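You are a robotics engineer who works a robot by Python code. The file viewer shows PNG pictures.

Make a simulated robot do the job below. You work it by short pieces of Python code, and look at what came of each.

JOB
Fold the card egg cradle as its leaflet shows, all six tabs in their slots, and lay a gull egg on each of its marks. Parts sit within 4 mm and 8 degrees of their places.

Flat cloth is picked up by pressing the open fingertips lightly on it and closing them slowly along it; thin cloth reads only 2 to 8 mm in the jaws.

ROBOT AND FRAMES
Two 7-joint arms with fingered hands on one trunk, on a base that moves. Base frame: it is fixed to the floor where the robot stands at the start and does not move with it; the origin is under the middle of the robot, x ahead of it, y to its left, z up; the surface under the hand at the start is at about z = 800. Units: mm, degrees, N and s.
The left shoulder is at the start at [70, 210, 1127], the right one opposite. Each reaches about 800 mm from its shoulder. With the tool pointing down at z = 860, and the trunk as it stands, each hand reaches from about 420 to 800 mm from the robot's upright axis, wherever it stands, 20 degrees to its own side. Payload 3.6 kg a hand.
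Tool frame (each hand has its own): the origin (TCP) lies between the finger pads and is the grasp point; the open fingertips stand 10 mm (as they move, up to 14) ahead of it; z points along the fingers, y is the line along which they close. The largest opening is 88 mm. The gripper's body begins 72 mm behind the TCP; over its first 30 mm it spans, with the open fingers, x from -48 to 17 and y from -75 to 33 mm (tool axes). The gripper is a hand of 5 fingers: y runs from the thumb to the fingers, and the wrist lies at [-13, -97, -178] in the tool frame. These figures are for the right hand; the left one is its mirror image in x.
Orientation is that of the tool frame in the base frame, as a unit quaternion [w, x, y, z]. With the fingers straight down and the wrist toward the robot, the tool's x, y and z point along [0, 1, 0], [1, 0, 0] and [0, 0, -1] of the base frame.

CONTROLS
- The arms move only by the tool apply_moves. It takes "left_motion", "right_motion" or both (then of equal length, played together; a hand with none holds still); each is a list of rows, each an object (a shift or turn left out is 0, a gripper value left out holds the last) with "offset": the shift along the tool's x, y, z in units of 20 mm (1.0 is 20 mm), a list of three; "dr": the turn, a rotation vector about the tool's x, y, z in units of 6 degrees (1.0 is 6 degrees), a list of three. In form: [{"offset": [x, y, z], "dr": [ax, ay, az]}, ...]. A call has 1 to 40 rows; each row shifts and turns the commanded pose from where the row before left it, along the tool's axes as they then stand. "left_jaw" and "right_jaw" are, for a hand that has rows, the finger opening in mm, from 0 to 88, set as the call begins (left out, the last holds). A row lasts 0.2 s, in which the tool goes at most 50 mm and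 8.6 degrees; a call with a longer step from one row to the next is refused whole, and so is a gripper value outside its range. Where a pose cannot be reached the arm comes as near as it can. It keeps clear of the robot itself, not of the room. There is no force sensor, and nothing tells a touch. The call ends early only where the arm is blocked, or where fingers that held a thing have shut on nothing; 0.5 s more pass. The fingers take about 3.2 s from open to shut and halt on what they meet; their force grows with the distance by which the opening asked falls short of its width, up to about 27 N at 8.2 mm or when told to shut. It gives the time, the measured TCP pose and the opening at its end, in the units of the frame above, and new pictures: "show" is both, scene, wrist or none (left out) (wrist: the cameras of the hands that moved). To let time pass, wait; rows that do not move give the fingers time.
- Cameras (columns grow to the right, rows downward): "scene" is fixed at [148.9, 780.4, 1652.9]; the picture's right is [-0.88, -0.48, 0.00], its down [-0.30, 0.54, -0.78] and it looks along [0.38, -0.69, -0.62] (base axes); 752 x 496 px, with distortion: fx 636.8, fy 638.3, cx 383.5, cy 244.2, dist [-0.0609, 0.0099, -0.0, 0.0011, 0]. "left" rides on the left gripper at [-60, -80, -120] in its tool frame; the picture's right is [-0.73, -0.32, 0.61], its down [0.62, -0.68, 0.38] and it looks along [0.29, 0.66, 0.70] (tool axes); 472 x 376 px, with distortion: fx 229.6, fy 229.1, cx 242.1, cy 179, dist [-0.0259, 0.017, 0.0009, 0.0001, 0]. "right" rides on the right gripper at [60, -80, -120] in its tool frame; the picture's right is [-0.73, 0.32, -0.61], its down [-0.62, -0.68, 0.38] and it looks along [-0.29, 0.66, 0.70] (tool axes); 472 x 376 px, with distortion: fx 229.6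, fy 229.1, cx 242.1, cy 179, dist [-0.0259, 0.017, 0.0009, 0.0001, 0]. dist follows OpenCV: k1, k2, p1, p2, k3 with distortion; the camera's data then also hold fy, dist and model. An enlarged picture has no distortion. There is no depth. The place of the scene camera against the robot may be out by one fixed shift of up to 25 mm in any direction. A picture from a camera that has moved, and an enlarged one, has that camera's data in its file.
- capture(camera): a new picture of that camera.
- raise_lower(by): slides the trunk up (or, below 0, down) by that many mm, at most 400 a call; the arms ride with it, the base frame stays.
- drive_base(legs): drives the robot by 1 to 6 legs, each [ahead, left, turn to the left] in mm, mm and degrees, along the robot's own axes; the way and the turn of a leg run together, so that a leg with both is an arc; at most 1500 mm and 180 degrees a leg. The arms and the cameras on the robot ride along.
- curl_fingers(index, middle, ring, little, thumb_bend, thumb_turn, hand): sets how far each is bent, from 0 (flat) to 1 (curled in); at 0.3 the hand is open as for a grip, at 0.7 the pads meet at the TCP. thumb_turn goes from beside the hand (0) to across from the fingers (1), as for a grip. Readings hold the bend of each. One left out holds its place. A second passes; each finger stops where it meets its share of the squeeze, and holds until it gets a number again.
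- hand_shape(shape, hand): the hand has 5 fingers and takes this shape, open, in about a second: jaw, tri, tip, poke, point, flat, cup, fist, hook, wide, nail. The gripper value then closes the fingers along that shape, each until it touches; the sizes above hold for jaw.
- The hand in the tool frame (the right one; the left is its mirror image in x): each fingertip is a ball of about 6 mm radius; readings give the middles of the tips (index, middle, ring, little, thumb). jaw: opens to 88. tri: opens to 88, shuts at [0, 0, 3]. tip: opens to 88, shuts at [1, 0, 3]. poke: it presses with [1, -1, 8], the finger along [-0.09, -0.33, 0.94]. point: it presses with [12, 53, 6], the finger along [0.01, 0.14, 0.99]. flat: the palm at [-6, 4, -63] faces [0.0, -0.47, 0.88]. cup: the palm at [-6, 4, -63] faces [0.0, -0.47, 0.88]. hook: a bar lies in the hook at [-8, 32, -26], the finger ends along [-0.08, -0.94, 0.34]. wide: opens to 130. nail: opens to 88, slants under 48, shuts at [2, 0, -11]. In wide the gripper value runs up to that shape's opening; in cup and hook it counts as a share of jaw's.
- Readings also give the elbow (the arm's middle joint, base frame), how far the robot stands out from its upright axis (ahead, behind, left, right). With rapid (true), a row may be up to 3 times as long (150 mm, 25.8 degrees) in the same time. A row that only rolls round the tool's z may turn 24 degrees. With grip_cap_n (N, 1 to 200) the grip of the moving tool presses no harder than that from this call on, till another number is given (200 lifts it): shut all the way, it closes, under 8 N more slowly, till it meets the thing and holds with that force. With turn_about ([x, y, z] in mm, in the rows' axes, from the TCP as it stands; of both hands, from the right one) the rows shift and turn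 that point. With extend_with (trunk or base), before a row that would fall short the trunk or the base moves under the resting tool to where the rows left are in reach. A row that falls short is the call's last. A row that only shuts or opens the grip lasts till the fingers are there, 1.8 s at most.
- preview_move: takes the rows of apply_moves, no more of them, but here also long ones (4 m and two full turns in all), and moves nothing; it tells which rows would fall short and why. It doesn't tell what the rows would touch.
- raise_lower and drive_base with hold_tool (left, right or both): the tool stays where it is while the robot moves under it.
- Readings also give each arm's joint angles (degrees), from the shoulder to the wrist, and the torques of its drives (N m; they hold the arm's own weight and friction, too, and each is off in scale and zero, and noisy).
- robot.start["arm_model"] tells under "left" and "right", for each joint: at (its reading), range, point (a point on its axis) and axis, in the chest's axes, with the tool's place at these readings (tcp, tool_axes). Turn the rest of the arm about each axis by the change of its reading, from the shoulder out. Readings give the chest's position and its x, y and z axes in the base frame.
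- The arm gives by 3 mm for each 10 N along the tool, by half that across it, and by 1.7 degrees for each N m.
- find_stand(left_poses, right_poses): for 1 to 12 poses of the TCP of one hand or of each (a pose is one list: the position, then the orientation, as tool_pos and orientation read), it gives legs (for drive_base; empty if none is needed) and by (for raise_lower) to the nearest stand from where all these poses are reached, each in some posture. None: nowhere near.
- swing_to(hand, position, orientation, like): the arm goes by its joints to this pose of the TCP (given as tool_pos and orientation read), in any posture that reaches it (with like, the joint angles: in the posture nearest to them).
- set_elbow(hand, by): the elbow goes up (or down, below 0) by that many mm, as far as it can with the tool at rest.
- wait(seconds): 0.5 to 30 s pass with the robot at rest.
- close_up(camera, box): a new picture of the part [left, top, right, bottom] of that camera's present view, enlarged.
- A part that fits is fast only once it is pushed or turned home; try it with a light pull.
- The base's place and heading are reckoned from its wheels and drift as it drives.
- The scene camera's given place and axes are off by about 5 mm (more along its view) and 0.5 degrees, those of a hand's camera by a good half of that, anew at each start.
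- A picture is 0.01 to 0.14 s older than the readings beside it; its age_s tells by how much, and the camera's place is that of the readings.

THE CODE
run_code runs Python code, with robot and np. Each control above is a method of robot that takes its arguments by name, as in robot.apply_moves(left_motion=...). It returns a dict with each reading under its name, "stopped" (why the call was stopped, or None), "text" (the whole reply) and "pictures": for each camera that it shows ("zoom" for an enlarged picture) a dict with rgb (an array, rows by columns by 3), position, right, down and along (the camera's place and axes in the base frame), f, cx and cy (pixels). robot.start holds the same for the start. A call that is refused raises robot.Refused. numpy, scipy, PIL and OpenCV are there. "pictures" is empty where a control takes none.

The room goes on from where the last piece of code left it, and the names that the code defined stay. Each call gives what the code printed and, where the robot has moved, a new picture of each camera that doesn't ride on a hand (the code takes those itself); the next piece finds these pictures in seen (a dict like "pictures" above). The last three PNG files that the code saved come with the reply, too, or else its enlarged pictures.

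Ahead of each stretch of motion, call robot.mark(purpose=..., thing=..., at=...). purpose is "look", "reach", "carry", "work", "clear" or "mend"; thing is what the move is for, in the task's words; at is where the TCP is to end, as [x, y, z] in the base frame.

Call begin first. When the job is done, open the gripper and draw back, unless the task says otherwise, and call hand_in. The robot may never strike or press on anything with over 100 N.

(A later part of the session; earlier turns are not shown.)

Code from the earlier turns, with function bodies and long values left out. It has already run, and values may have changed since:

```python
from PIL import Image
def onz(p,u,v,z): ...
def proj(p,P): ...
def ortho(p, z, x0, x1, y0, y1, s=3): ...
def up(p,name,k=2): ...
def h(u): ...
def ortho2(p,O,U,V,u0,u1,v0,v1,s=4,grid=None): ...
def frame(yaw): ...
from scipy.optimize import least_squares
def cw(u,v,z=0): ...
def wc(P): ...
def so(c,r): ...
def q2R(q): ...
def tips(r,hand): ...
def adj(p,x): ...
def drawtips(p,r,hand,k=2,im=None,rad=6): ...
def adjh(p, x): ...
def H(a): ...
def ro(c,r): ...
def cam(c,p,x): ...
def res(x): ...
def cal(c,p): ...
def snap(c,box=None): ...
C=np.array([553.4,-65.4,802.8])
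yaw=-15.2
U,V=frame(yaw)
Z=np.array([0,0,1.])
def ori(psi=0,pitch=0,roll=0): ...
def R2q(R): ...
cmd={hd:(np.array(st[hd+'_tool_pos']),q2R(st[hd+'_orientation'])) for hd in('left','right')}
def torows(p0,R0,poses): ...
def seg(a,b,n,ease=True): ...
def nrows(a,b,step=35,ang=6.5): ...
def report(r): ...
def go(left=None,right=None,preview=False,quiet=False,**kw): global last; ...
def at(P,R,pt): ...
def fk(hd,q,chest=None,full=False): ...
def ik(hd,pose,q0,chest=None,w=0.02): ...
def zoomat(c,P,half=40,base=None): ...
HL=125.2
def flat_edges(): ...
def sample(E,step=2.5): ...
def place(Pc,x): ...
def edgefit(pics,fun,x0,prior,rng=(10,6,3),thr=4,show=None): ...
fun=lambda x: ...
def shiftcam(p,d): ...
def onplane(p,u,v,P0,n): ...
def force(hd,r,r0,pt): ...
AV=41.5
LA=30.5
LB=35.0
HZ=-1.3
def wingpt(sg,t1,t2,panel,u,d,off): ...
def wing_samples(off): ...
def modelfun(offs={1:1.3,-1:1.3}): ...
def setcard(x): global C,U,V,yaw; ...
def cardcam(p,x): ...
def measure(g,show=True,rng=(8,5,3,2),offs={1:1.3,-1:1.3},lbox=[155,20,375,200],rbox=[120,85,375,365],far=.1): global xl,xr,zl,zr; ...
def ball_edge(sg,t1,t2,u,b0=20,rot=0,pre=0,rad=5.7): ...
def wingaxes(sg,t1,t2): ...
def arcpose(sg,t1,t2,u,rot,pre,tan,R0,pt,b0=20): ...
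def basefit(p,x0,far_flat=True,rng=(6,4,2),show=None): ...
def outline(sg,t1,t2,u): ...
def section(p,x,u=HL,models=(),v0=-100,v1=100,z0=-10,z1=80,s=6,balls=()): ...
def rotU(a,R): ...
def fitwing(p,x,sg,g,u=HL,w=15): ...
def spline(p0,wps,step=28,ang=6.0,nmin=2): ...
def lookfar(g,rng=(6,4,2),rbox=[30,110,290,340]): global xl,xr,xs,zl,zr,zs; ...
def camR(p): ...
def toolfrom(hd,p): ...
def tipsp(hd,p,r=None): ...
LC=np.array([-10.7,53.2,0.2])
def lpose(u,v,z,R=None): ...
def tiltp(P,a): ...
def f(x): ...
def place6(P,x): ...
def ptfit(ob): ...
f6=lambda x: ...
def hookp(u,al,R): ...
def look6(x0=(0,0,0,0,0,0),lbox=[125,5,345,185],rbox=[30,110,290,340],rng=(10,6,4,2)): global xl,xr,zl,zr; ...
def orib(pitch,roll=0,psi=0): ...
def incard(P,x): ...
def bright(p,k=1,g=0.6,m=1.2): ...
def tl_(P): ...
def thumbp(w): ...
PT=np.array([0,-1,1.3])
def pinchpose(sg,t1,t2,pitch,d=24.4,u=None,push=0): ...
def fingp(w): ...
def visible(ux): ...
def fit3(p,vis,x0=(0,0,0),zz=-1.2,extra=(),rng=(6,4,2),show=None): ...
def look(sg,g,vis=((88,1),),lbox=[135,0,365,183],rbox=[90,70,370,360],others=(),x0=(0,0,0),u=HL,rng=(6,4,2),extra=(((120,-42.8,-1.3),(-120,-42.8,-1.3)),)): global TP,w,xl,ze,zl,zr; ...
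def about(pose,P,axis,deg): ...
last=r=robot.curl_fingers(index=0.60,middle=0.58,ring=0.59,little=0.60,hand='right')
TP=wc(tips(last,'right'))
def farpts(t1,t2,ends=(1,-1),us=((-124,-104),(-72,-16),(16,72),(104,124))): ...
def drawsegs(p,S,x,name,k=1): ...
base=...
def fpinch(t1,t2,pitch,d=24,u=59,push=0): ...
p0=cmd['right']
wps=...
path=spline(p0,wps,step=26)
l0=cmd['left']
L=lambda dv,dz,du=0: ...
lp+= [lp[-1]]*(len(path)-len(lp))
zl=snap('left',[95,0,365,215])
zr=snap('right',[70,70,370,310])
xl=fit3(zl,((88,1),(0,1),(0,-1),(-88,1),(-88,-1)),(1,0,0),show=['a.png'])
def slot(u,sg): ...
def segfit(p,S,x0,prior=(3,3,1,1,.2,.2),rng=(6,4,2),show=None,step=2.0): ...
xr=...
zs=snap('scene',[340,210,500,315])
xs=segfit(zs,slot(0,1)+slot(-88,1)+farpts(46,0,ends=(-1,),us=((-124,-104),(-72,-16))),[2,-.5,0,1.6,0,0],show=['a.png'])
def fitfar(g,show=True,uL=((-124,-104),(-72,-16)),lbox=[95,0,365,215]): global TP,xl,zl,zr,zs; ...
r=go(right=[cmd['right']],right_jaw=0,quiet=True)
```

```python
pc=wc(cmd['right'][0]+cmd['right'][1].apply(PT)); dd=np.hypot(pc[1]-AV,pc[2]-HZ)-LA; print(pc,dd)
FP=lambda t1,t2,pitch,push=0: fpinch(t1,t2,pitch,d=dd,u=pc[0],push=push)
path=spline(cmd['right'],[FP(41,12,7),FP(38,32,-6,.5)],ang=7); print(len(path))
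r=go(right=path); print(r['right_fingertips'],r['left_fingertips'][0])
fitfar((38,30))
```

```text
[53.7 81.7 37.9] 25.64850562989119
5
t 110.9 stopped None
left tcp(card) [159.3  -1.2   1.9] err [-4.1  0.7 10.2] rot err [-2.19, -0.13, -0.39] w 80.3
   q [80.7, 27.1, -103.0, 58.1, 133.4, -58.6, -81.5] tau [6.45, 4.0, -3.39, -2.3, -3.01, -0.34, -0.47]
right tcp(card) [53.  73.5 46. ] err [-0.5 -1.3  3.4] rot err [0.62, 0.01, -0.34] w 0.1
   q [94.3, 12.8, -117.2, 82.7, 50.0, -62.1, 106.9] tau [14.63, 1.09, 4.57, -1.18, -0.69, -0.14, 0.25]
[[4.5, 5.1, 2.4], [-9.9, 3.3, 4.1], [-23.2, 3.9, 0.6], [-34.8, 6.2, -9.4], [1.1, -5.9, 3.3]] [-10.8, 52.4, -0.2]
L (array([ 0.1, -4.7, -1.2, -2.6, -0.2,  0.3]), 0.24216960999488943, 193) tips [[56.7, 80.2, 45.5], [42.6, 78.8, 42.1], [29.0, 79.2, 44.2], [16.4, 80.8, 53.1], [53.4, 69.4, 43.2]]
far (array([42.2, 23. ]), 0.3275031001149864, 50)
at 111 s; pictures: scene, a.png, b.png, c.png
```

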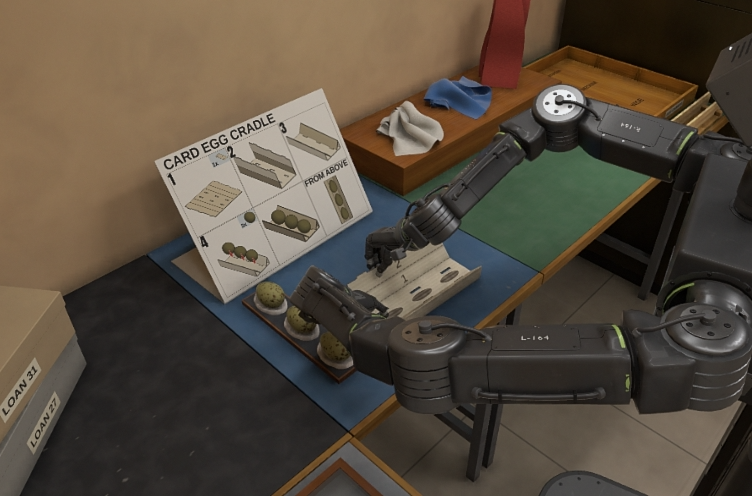

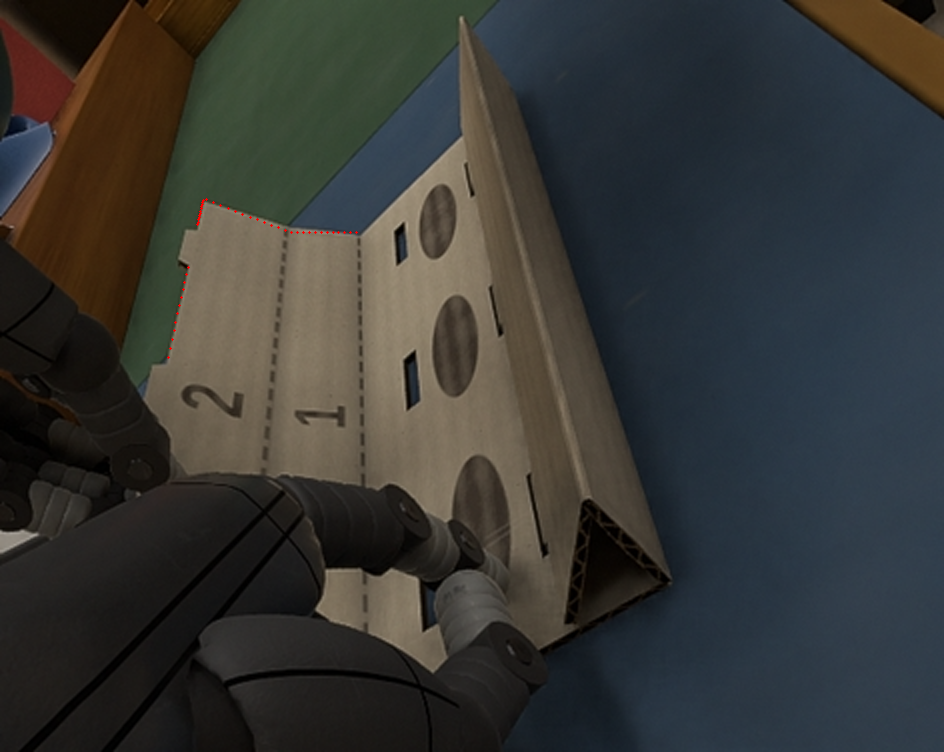

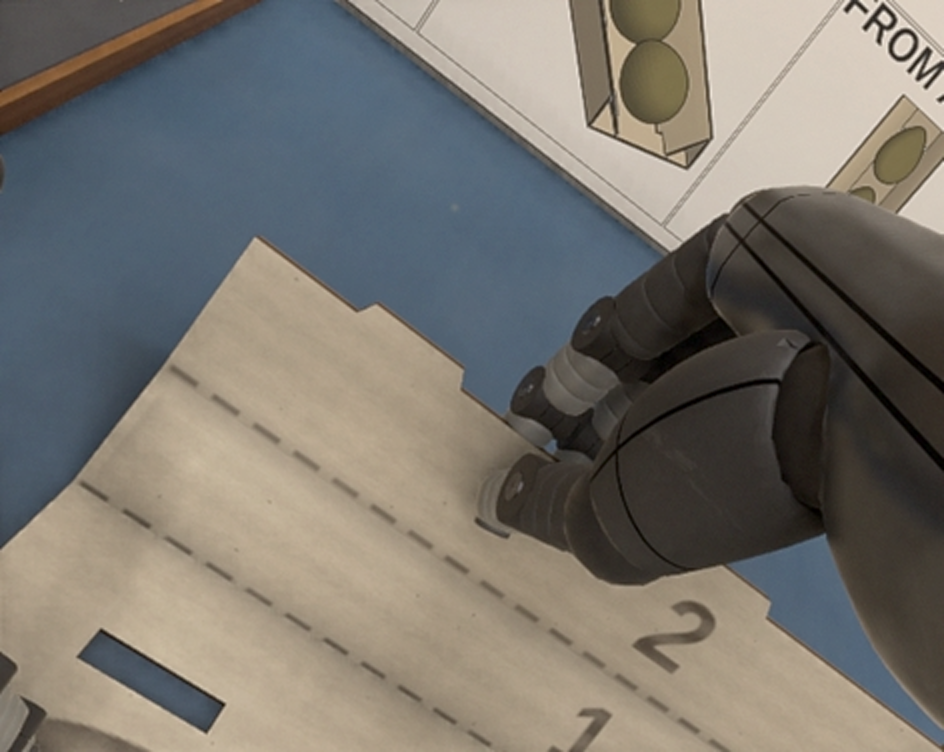

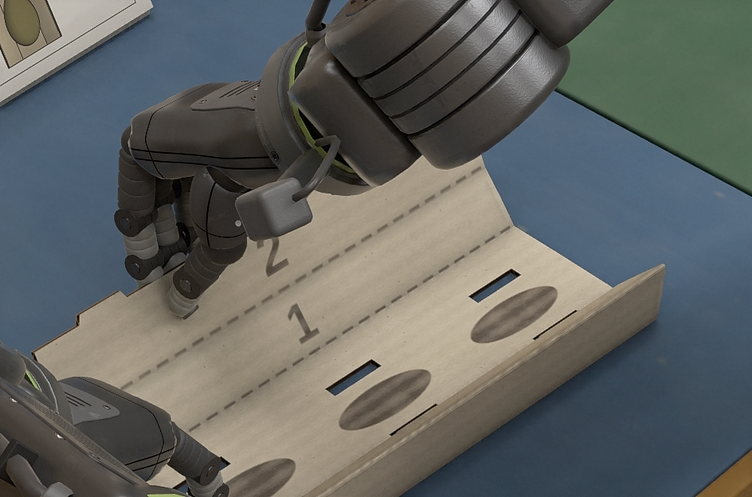

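```python
xr=segfit(zr,slot(88,1)+[((HL,25,0),(HL,40,0))]+[((120,AV,0),(-20,AV,0))][:0]+farpts(42,23,ends=(1,),us=((-60,-16),(104,124))),[3.2,-2.3,0,-2.2,0,0],prior=(3,3,.3,1,.02,.02),rng=(10,6,3));print(xr)
setcard([3.0,-2.2,0,-2.1])
pc=wc(cmd['right'][0]+cmd['right'][1].apply(PT)); print(pc)
path=spline(cmd['right'],[FP(43,60,-17,2),FP(41,88,-27,3),FP(38,112,-33,3.5)],step=8,ang=6); print(len(path))
r=go(right=path); print(r['right_fingertips'],r['left_fingertips'][0])
fitfar((39,110))
```

```text
(array([ 3.3, -2.7,  2.8, -2.6, -0. , -0. ]), 0.23038034004730684, 103)
[53.5 74.3 41.2]
6
t 112.7 stopped None
left tcp(card) [157.5  -4.5   3.2] err [-2.9  1.1 11.5] rot err [-2.41, -0.12, -0.39] w 80.3
   q [80.6, 27.1, -102.8, 57.7, 133.7, -58.9, -81.9] tau [4.77, 1.08, -3.61, -0.81, -2.74, -0.06, -0.46]
right tcp(card) [49.5 45.4 35.4] err [-3.8  2.1  7. ] rot err [-0.76, -0.15, -0.25] w 0.1
   q [98.9, -2.9, -140.3, 92.9, 29.8, -81.1, 145.6] tau [6.85, -4.12, 3.9, 3.97, 0.49, 2.17, 0.31]
[[5.7, 9.6, 4.1], [-9.5, 7.7, 5.7], [-23.8, 6.2, 2.6], [-36.5, 7.6, -10.4], [1.1, 1.3, 0.9]] [-12.9, 48.2, 0.6]
L (array([-3.6, -4. , -1.2, -0.5, -0.2,  0.3]), 0.9190835717187018, 106) tips [[54.7, 53.9, 36.9], [39.7, 54.1, 33.2], [25.2, 51.9, 33.7], [11.2, 46.7, 44.2], [49.8, 45.5, 34.5]]
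far (array([-13.5, 144.1]), 0.1848602167618942, 36)
at 113 s; pictures: scene, a.png, b.png, c.png
```

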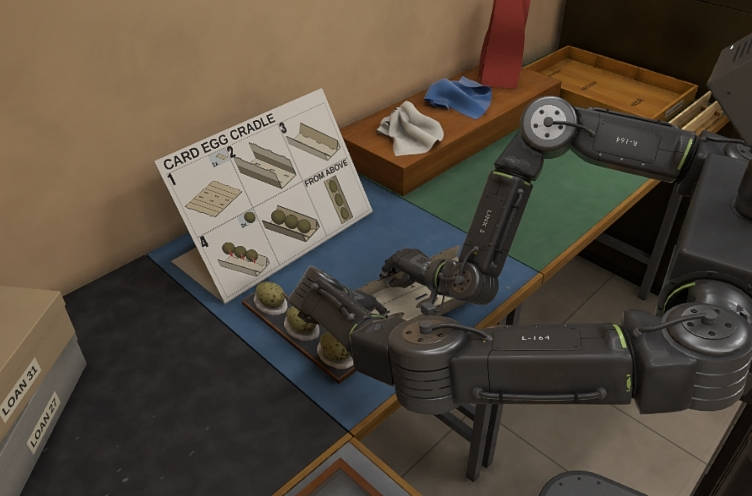

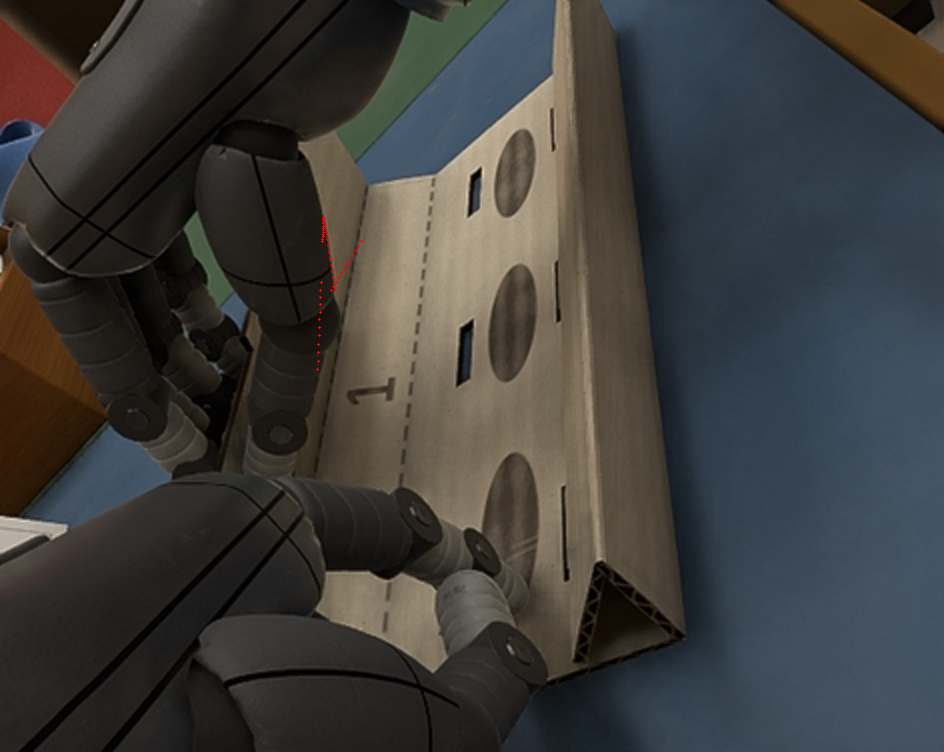

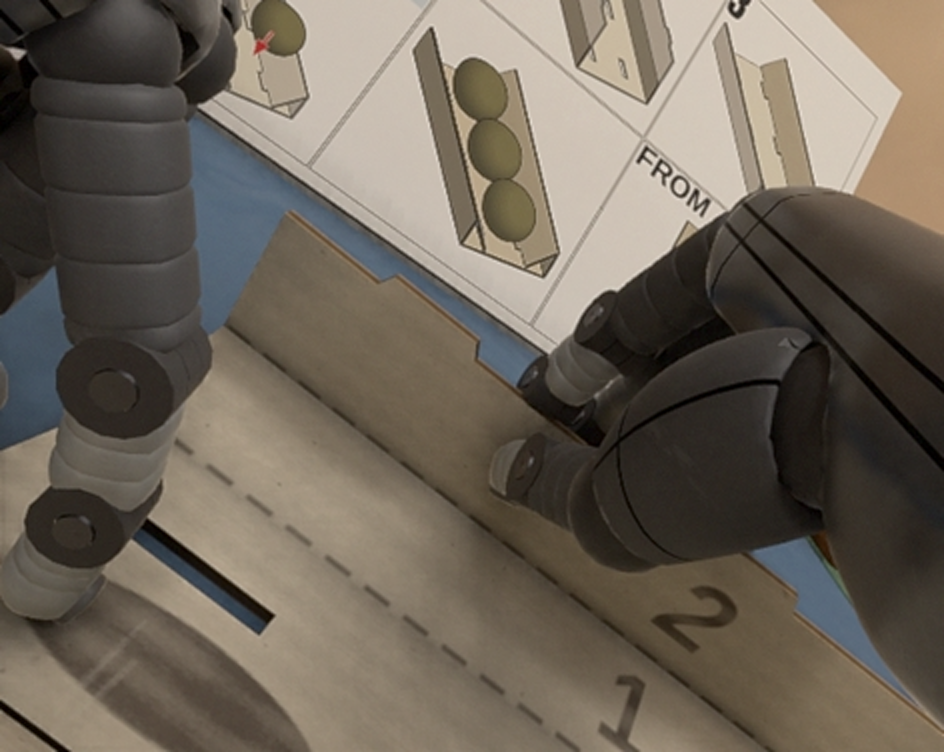

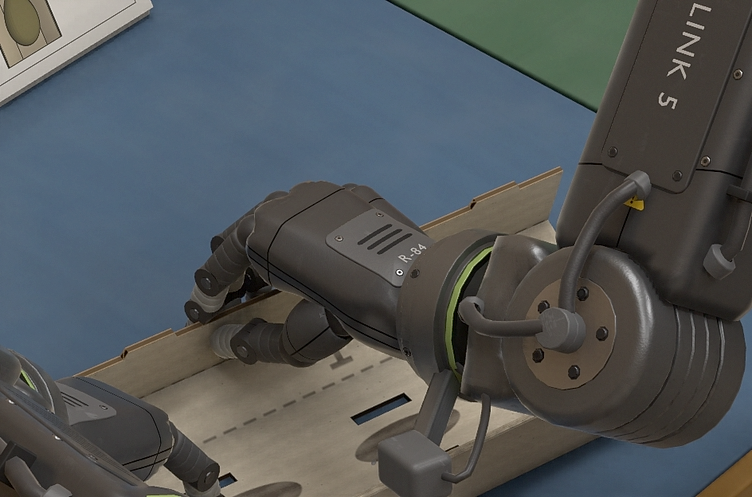

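```python
def pfit(p,pairs,x0=(0,0,0),zz=-1.2,tilt=(-.2,.3)):
    P=np.array([a for a,b in pairs],float);Q=np.array([H(b) for a,b in pairs])
    full=lambda y:np.array([y[0],y[1],zz,y[2],*tilt])
    s=least_squares(lambda y:(proj(p,place6(P,full(y)))-Q).ravel(),x0); return full(s.x),s.fun
x,res=pfit(zl,[((-14,22.1,0),(462,323)),((-14,16.1,0),(474,320)),((14,16.1,0),(470,378)),((14,22.1,0),(456,386)),((-102,16.1,0),(481,168)),((-74,22.1,0),(468,216)),((-HL,AV,0),(436,176)),((HL,-42.5,30),(600,563)),((HL,-42.8,-1.5),(686,637))]);print(x,res.round(1))
SB=[((HL,-42,0),(HL,-14,0)),((120,-42.8,-1.3),(-120,-42.8,-1.3))]+[((u-13,-16.1,0),(u+13,-16.1,0)) for u in (88,0,-88)]+[((-HL,-8,0),(-HL,38,0))]
xl=segfit(zl,SB+slot(0,1)+slot(-88,1),x,prior=(2,2,.3,.5,.5,.1),rng=(4,2),show=['a.png']);print(xl)
xr,res=pfit(zr,[((74,22.1,0),(274,617)),((74,16.1,0),(261,635)),((106.5,0,0),(35,622))],zz=0,tilt=(0,0));print(xr,res)
def f(t): return np.r_[(proj(zr,place6([wingpt(1,*t[:2],2,HL,LB,1.3),wingpt(1,*t[:2],2,HL,1,1.3),(74,22.1,0),(74,16.1,0),wingpt(1,*t[:2],2,13,LB,1.3)],np.r_[t[2],t[3],0,xl[0][3]+.3,0,0]))-np.array([H((288,213)),H((226,323)),H((274,617)),H((261,635)),H((694,515))])).ravel()[:8],(proj(zl,place6([wingpt(1,*t[:2],2,-HL,1,1.3)],xl[0]))-H((367,185))).ravel()]
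s=least_squares(f,[35,80,xr[0],xr[1]]);print(s.x,s.fun)
print(incard(tipsp('right',zr),np.r_[s.x[2:],0,xl[0][3]+.3,0,0]), incard(tipsp('left',zl),xl[0])[0])
print(C,yaw)
```

```text
[  5.7 -24.9  -1.2 -10.1  -0.2   0.3] [-1.1  2.1 -0.1 -1.3  0.4  0.1 -0.1  0.8  0.3 -1.5 -0.6  1.  -0.2 -1.8
 -1.3 -0.8  1.7  0.5]
(array([  7.1, -25.3,   0.1, -10. ,  -1. ,  -0. ]), 0.23595995064566036, 262)
[ 1.8 -2.8  0.   4.1  0.   0. ] [ 2.8 -2.7  4.7  0.9 -4.6 -0.3]
[ 28.9  71.9   8.  -21.2] [-0.4 -1.5 -2.   0.9  2.  -0.8  0.3  0.8  0.7  0. ]
[[58.8 66.2 36.9]
 [44.  68.8 33.2]
 [29.3 69.2 33.7]
 [14.7 66.4 44.2]
 [52.5 58.7 34.5]] [98.7 -1.   3.7]
[535.8 -47.8 803.2] -17.849999999999998
at 113 s; pictures: a.png
```

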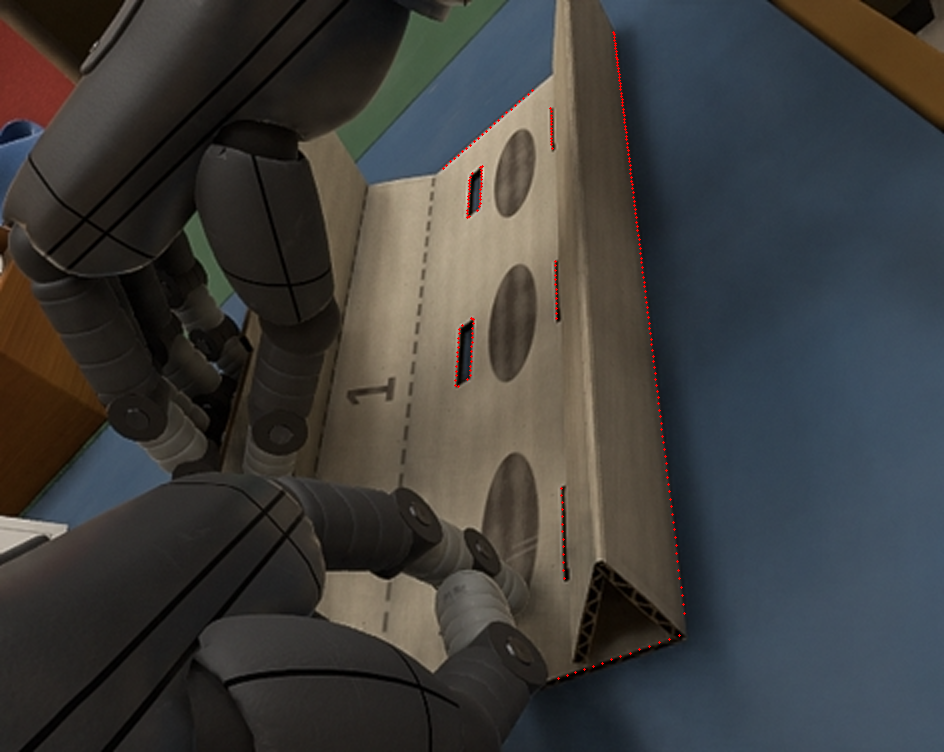

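```python
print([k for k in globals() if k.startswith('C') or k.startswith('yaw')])
setcard([8.5,-21.8,0,-9.7]); print(C,yaw)
R=cmd['right'][1]; pc=wc(cmd['right'][0]+R.apply(PT)); act=wingpt(1,28.9,71.9,2,pc[0],21.7,0); print(pc,act)
G=lambda t1,t2,o:at(cw(*(wingpt(1,t1,t2,2,pc[0],21.7,0)-np.array(o))),R,PT)
path=spline(cmd['right'],[G(46,78,(0,6,9.5)),G(47,106,(0,5.5,9.5))],step=6); print([wc(p[0]+R.apply(PT)).round(1).tolist() for p in path])
go(right=path,preview=True)
```

```text
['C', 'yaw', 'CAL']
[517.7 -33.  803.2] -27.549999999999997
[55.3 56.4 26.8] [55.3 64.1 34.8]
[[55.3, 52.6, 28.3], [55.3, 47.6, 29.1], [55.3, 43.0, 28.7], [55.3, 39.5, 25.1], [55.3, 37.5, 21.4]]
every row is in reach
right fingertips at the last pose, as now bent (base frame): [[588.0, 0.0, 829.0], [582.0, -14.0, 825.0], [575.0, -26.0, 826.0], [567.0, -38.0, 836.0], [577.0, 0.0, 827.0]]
at 113 s; pictures: scene
```

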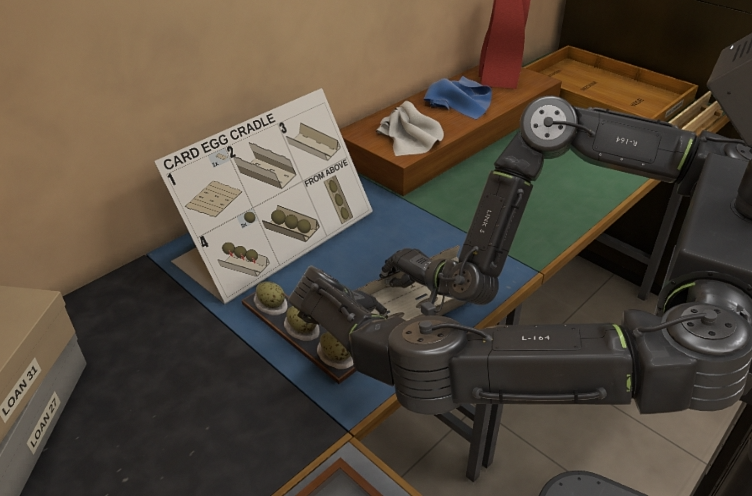

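```python
def fitfar(g,x0=(-2,-3,-.6,-.3,-.6,.1),slots=(0,-88),lbox=[95,0,365,215],draw=True):
    global zl,zr,zs,xl,TP
    zl=snap('left',lbox); zr=snap('right',[70,70,370,310]); zs=snap('scene',[340,210,500,315])
    xl=segfit(zl,SB+sum([slot(u,1) for u in slots],[]),x0,prior=(2,2,.1,.5,.1,.05),rng=(10,6,3,2))
    TP=wc(tipsp('right',zr)); print('L',xl,'tips',TP.round(1).tolist())
    S=farpts(*g)+[(wingpt(1,*g,2,-HL,1,1.3),wingpt(1,*g,2,HL,1,1.3))]
    drawsegs(zl,S+SB,xl[0],'a.png'); drawsegs(zr,S+slot(88,1),np.zeros(6),'b.png')
robot.mark(purpose='work',thing='far flap of the card egg cradle',at=path[-1][0].tolist())
r=go(right=path[:3]); print(r['right_fingertips'],r['left_fingertips'][0])
fitfar((46,80))
```

```text
t 114.3 stopped None
left tcp(card) [150.6  -9.8   3.9] err [-1.9 -0.2 12.2] rot err [-2.42, -0.23, -0.04] w 80.3
   q [80.4, 27.1, -102.7, 57.3, 133.8, -59.6, -82.5] tau [3.82, -3.46, -2.2, 0.22, -1.99, 0.91, -0.32]
right tcp(card) [51.9 46.9 37.9] err [-3.2  3.8  7.5] rot err [-1.16, -0.5, -0.02] w 0.1
   q [101.2, -6.5, -143.1, 94.2, 33.5, -81.4, 149.4] tau [3.92, -5.89, 5.24, 4.95, 0.4, 3.52, 0.38]
[[5.5, 10.7, 3.9], [-10.0, 8.2, 5.2], [-23.8, 6.2, 2.6], [-35.3, 4.2, -10.5], [0.7, -0.1, 1.3]] [-11.0, 47.7, 1.4]
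L (array([-1.6, -3.8, -0.6, -0.4, -0.9, -0.1]), 0.190011761860497, 262) tips [[60.0, 56.7, 42.0], [44.9, 58.8, 38.3], [30.7, 58.9, 38.2], [16.7, 52.8, 46.9], [53.3, 47.6, 37.7]]
at 114 s; pictures: scene, a.png, b.png
```

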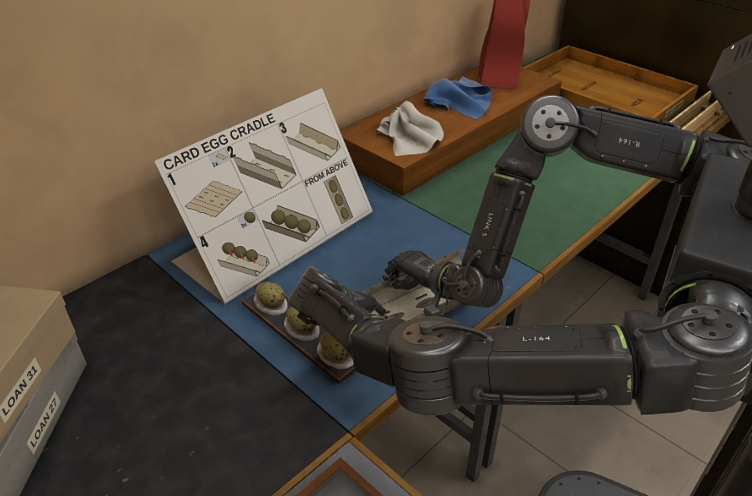

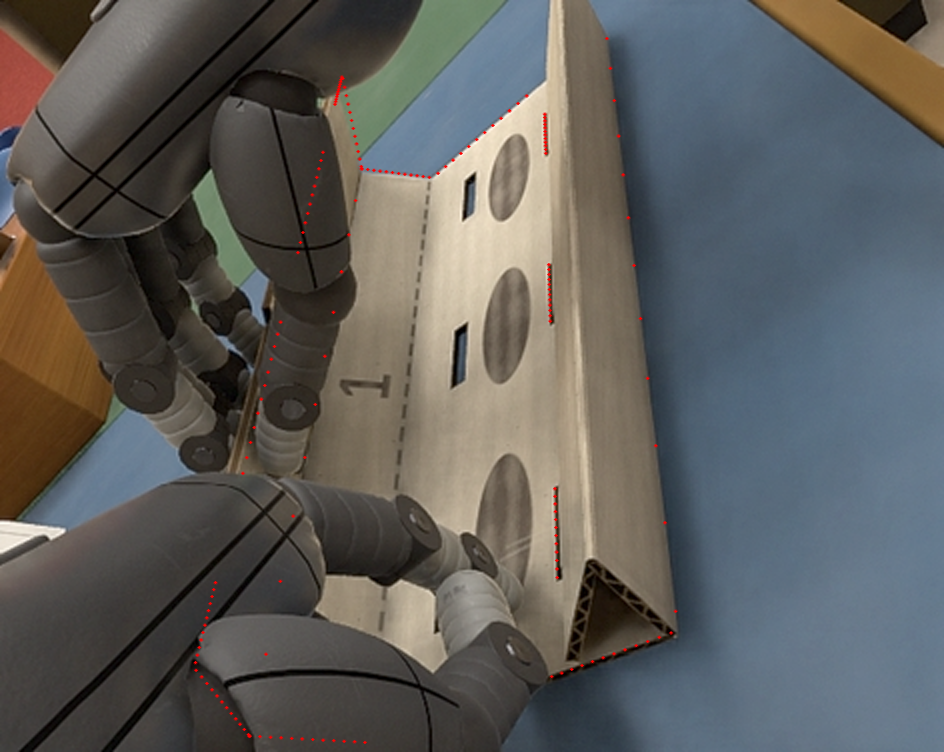

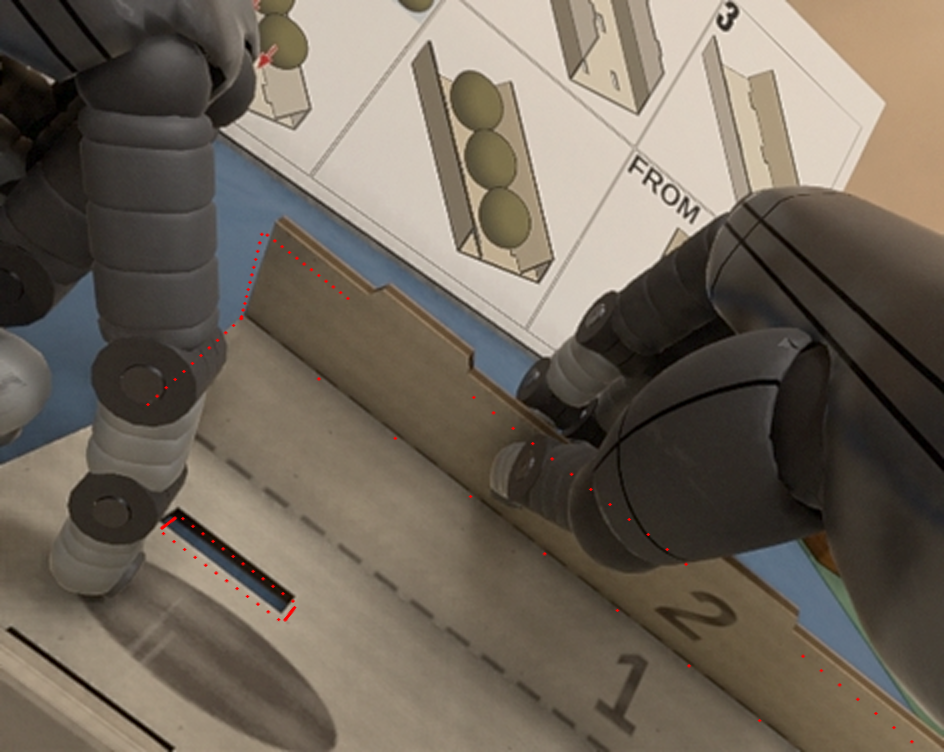

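```python
def force2(hd,r,r0,pt):
    P,T,pts,axs=fk(hd,r[hd+'_joint angles'],None,True)
    J=np.cross(axs,(P+T@pt-pts)/1000); d=np.array(r[hd+'_joint torques'])-np.array(r0)
    F=np.linalg.lstsq(J,d,rcond=None)[0]
    return np.array([F@U,F@V,F[2]]),d-J@F
print(force2('right',last,[14,0,3.5,-.3,-.2,.7,.1],PT))
print(force2('left',last,[16,0,4,-.5,0,0,0],LC))
up(snap('left'),'a.png'); up(snap('right'),'b.png'); Image.fromarray(bright(snap('scene',[300,200,540,358]),1,.8,1.2)).save('c.png')
P,T,pts,axs=fk('right',last['right_joint angles'],None,True); print(wc(pts)); print(wc(snap('right')['position']))
```

```text
(array([  5.5,  -9. , -15.7]), array([-0.4, -0.2,  0.1, -0.3, -0.2, -0.9,  0.3]))
(array([ -6.6,   6.1, -25. ]), array([-0.6,  0.2,  0.7, -0.2,  0.4, -0.1, -0.1]))
[[-306.2 -350.6  324.5]
 [-366.4 -319.2  324.5]
 [-315.8 -244.5  342.6]
 [-180.8  -76.   361.7]
 [-114.3  -76.5  290.3]
 [  -9.4 -126.8  130. ]
 [   3.6  -76.2  112.5]]
[ 76.8 -95.4  97.6]
at 114 s; pictures: a.png, b.png, c.png
```

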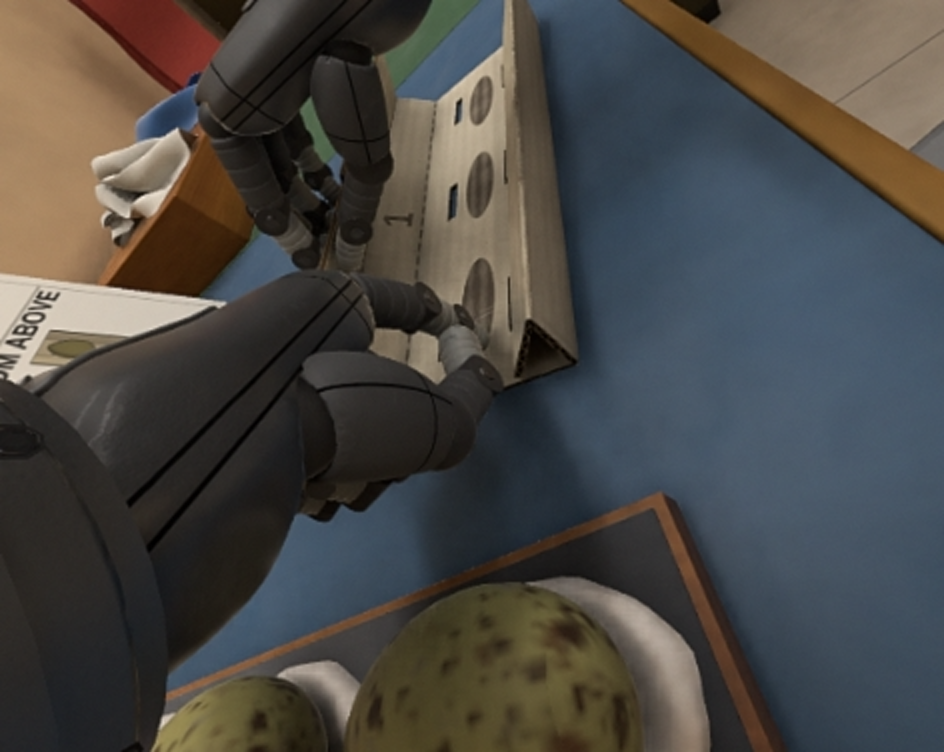

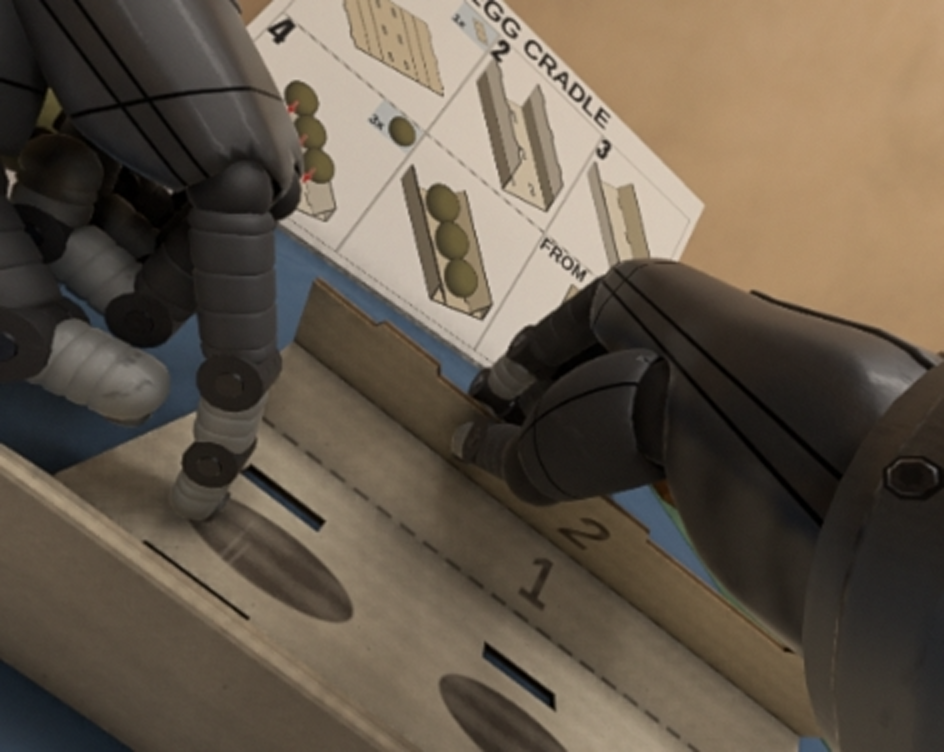

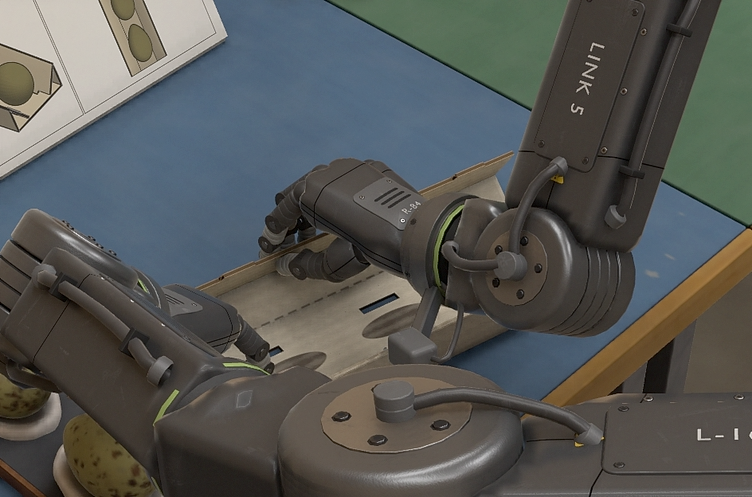

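```python
p1=at(cw(55.0,36.8,19.3),R,PT)
robot.mark(purpose='work',thing='far flap of the card egg cradle',at=p1[0].tolist())
r=go(right=seg(cmd['right'],p1,3)); print(r['right_fingertips'],r['left_fingertips'][0])
print(force2('right',last,[14,0,3.5,-.3,-.2,.7,.1],PT)[0],force2('left',last,[16,0,4,-.5,0,0,0],LC)[0])
fitfar((42,100))
```

```text
t 115.5 stopped None
left tcp(card) [152.7 -10.    3.4] err [ 0.3 -0.4 11.7] rot err [-2.42, -0.23, 0.07] w 80.3
   q [80.4, 27.3, -102.7, 57.4, 133.7, -59.6, -82.6] tau [5.24, -4.76, -1.29, 1.66, -1.37, 1.19, -0.21]
right tcp(card) [51.9 44.  28.5] err [-3.   7.1  7.6] rot err [-1.51, -0.46, 0.0] w 0.1
   q [100.5, -8.5, -144.6, 93.6, 34.1, -82.0, 151.3] tau [-0.04, -9.31, 7.14, 8.39, 0.66, 4.91, 0.46]
[[5.5, 10.7, 3.9], [-9.5, 9.9, 6.2], [-25.5, 7.6, 2.3], [-36.0, 3.5, -11.0], [1.4, -0.8, 1.6]] [-11.9, 50.4, 0.5]
[  4.9 -18.  -18.8] [ -9.    6.1 -22.1]
L (array([-1.7, -2.3, -0.6, -0.5, -0.7, -0.2]), 0.1276021396955948, 262) tips [[60.5, 52.9, 32.9], [46.2, 56.7, 29.4], [29.6, 56.3, 30.0], [16.3, 48.0, 37.8], [54.5, 43.2, 28.0]]
at 116 s; pictures: scene, a.png, b.png
```

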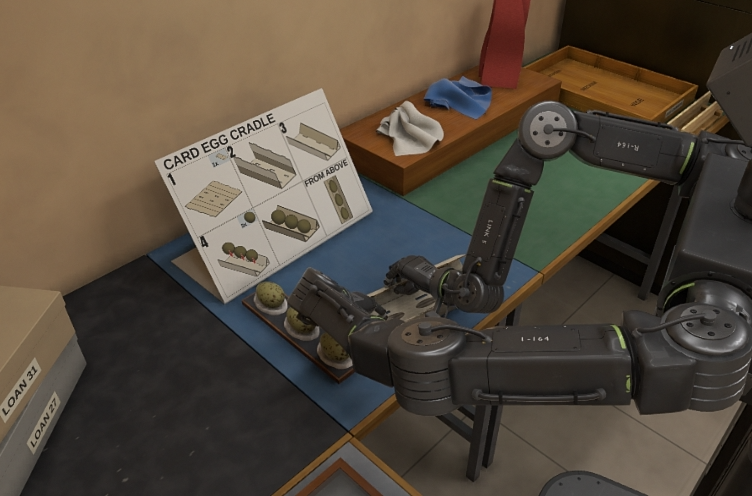

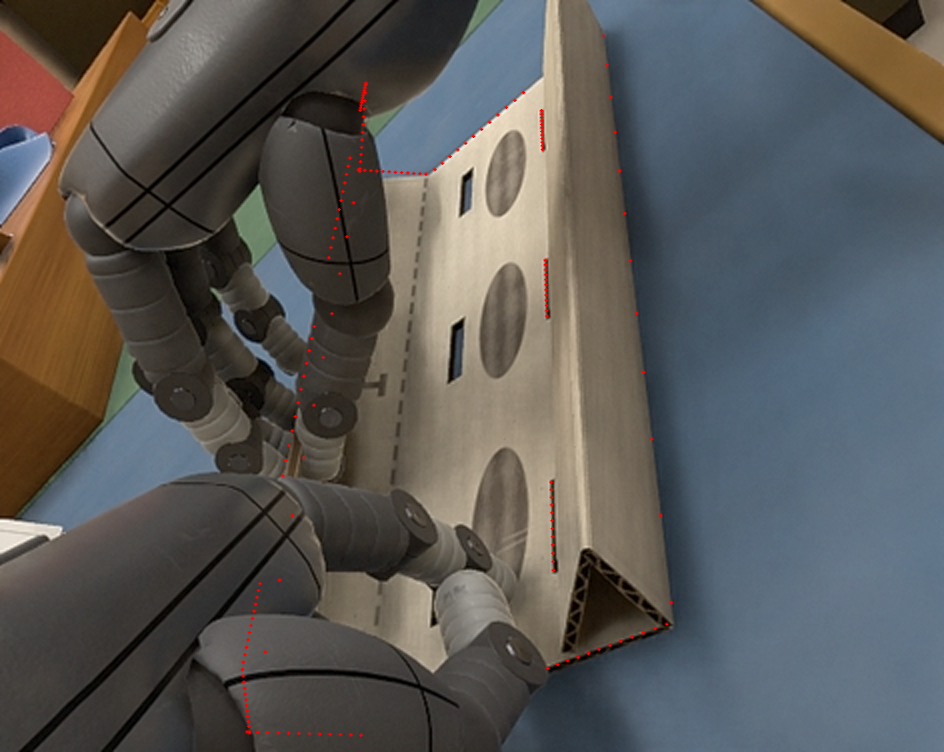

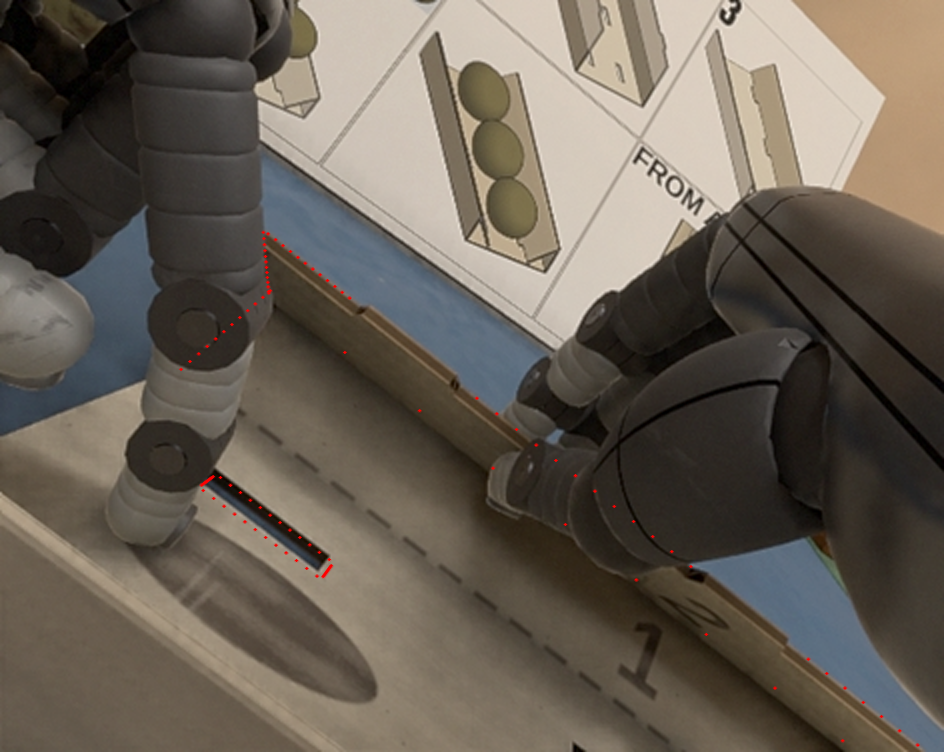

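```python
print(np.degrees((orib(-33,6,9.7).inv()*cmd['right'][1]).as_rotvec()))
wps=[at(cw(55,49,32),orib(-25,6,9),PT),at(cw(56,60,43),orib(-12,6,8),PT),at(cw(64,63,69),orib(0,6,8),PT),at(cw(79,63,73),orib(7,6,8),thumbp(22)),at(cw(85,73,68),orib(10,6,8),thumbp(22))]
path=spline(cmd['right'],wps,step=16,ang=6.5)
for p in path: print(wc(p[0]),'thumb',wc(p[0]+p[1].apply(thumbp(22))),'cam',wc(p[0]+p[1].apply([60,-80,-120])))
robot.mark(purpose='reach',thing='outer face of the far flap',at=path[-1][0].tolist())
r=go(right=path,right_jaw=22); print(r['right_fingertips'],r['left_fingertips'][0])
fitfar((44,50))
```

```text
[-0. -0.  0.]
[54.8 43.  27.1] thumb [52.8 29.3 16.8] cam [ 79.9 -94.4  97. ]
[54.9 49.8 34. ] thumb [52.9 35.3 24.8] cam [ 82.  -81.2 114.7]
[55.1 55.7 38.7] thumb [53.  40.3 31.1] cam [ 84.7 -66.2 131.7]
[55.8 60.5 44. ] thumb [53.8 44.4 38.2] cam [ 87.9 -50.1 149.5]
[59.2 62.5 59.2] thumb [57.1 45.8 55.4] cam [ 93.1 -34.8 176.5]
[64.8 64.5 70.6] thumb [62.6 47.5 68.6] cam [100.5 -20.  197.1]
[76.  73.9 72.8] thumb [73.8 56.8 72.1] cam [113.1  -0.7 204.8]
[83.4 83.5 72.1] thumb [81.2 66.4 72.4] cam [121.5  16.  207.8]
[87.2 90.1 67.2] thumb [85. 73. 68.] cam [125.9  27.1 204.8]
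t 118.0 stopped None
left tcp(card) [152.3  -8.   -1.8] err [-0.1  1.6  6.5] rot err [-1.96, -0.14, -0.39] w 0.1
   q [80.6, 27.3, -103.2, 58.2, 133.2, -58.4, -81.6] tau [7.51, -0.23, -1.19, -0.33, -1.7, -0.28, -0.33]
right tcp(card) [87.1 91.7 66.9] err [-0.   1.6 -0.3] rot err [-0.16, -0.02, 0.05] w 22.8
   q [95.0, 6.1, -113.0, 63.5, 77.0, -62.2, 87.3] tau [17.77, 0.5, 4.5, -0.49, -0.34, 0.25, 0.14]
[[4.8, 17.3, 3.9], [-8.9, 16.6, 3.1], [-23.3, 18.7, 0.0], [-35.1, 19.3, -11.6], [-0.1, -16.4, 2.5]] [-11.9, 57.0, -1.4]
L (array([-4.6, -0.3, -0.6, -0.7, -1.1, -0.3]), 0.2349661088954363, 261) tips [[94.6, 106.7, 62.4], [80.9, 107.8, 61.9], [66.8, 112.1, 63.0], [54.2, 116.2, 73.1], [85.1, 74.7, 69.0]]
at 118 s; pictures: scene, a.png, b.png
```

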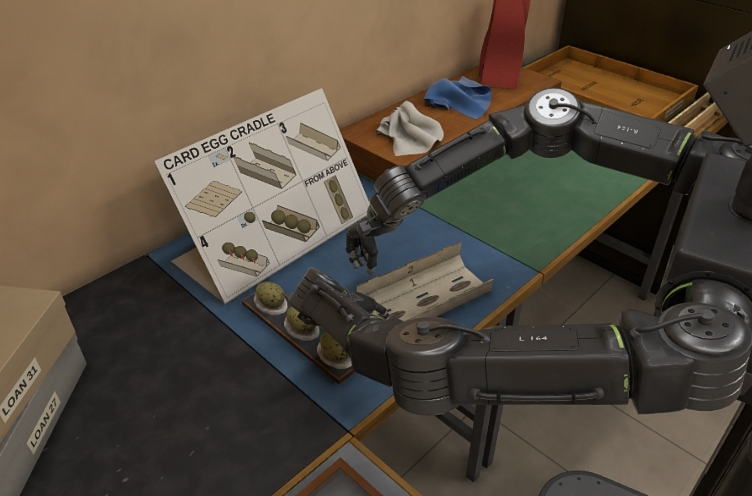

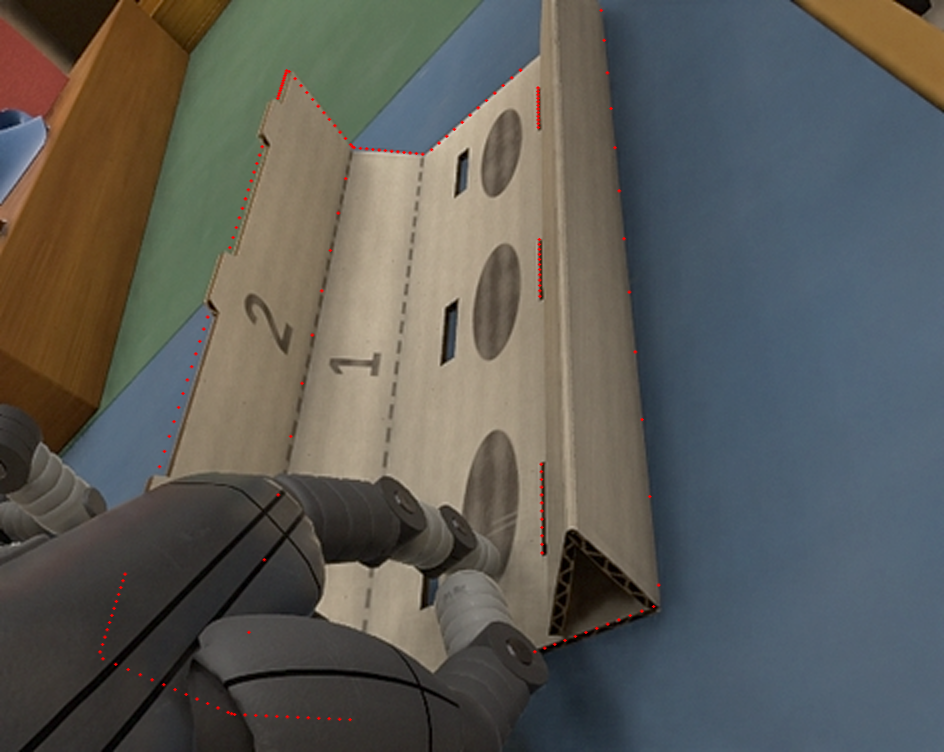

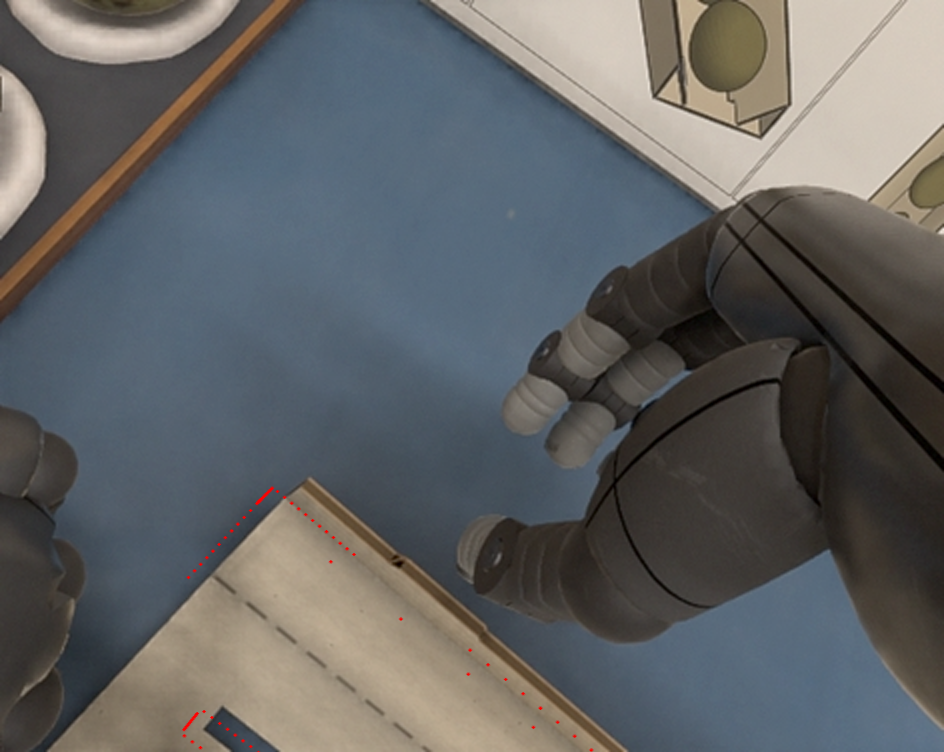

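```python
zr2=snap('right',[100,170,358,376])
def wsegs(t1,t2,us=((-60,-16),(16,72),(104,124)),e=1,off=1.3):
    S=[(wingpt(1,t1,t2,2,a,LB,off),wingpt(1,t1,t2,2,b,LB,off)) for a,b in us]
    return S+[(wingpt(1,t1,t2,1,e*HL,2,1.3),wingpt(1,t1,t2,1,e*HL,LA-1,1.3))]
xr=segfit(zr2,slot(88,1)+[((HL,12,0),(HL,40,0))]+wsegs(44,50),[-3,2.5,0,-.4,0,0],prior=(2,2,.2,.5,.02,.02),show=['b.png']);print(xr)
zs=snap('scene',[350,220,510,325]); xs=segfit(zs,slot(0,1)+slot(-88,1)+[((-HL,-10,0),(-HL,40,0))]+[((u-13,-16.1,0),(u+13,-16.1,0)) for u in (0,-88)],[-4,2.5,-.4,-.4,0,0],prior=(2,2,.01,.5,.005,.005),rng=(10,6,3));print(xs)
drawsegs(zs,farpts(44,50),xs[0],'a.png')
print(incard(onz(zl,H((482,560)),C[2]+5.4),xl[0]), incard(tipsp('left',zl),xl[0])[0])
```

```text
(array([-3.1,  1.5,  0.6, -0.9, -0. , -0. ]), 0.024854729939570372, 114)
(array([-4.1,  2.4, -0.4, -0.7, -0. , -0. ]), 0.24221890238095653, 117)
Traceback (most recent call last):
  File "code104", line 8, in <module>
    print(incard(onz(zl,H((482,560)),C[2]+5.4),xl[0]), incard(tipsp('left',zl),xl[0])[0])
                 ~~~^^^^^^^^^^^^^^^^^^^^^^^^^^
TypeError: onz() missing 1 required positional argument: 'z'
at 118 s; pictures: b.png, a.png
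```

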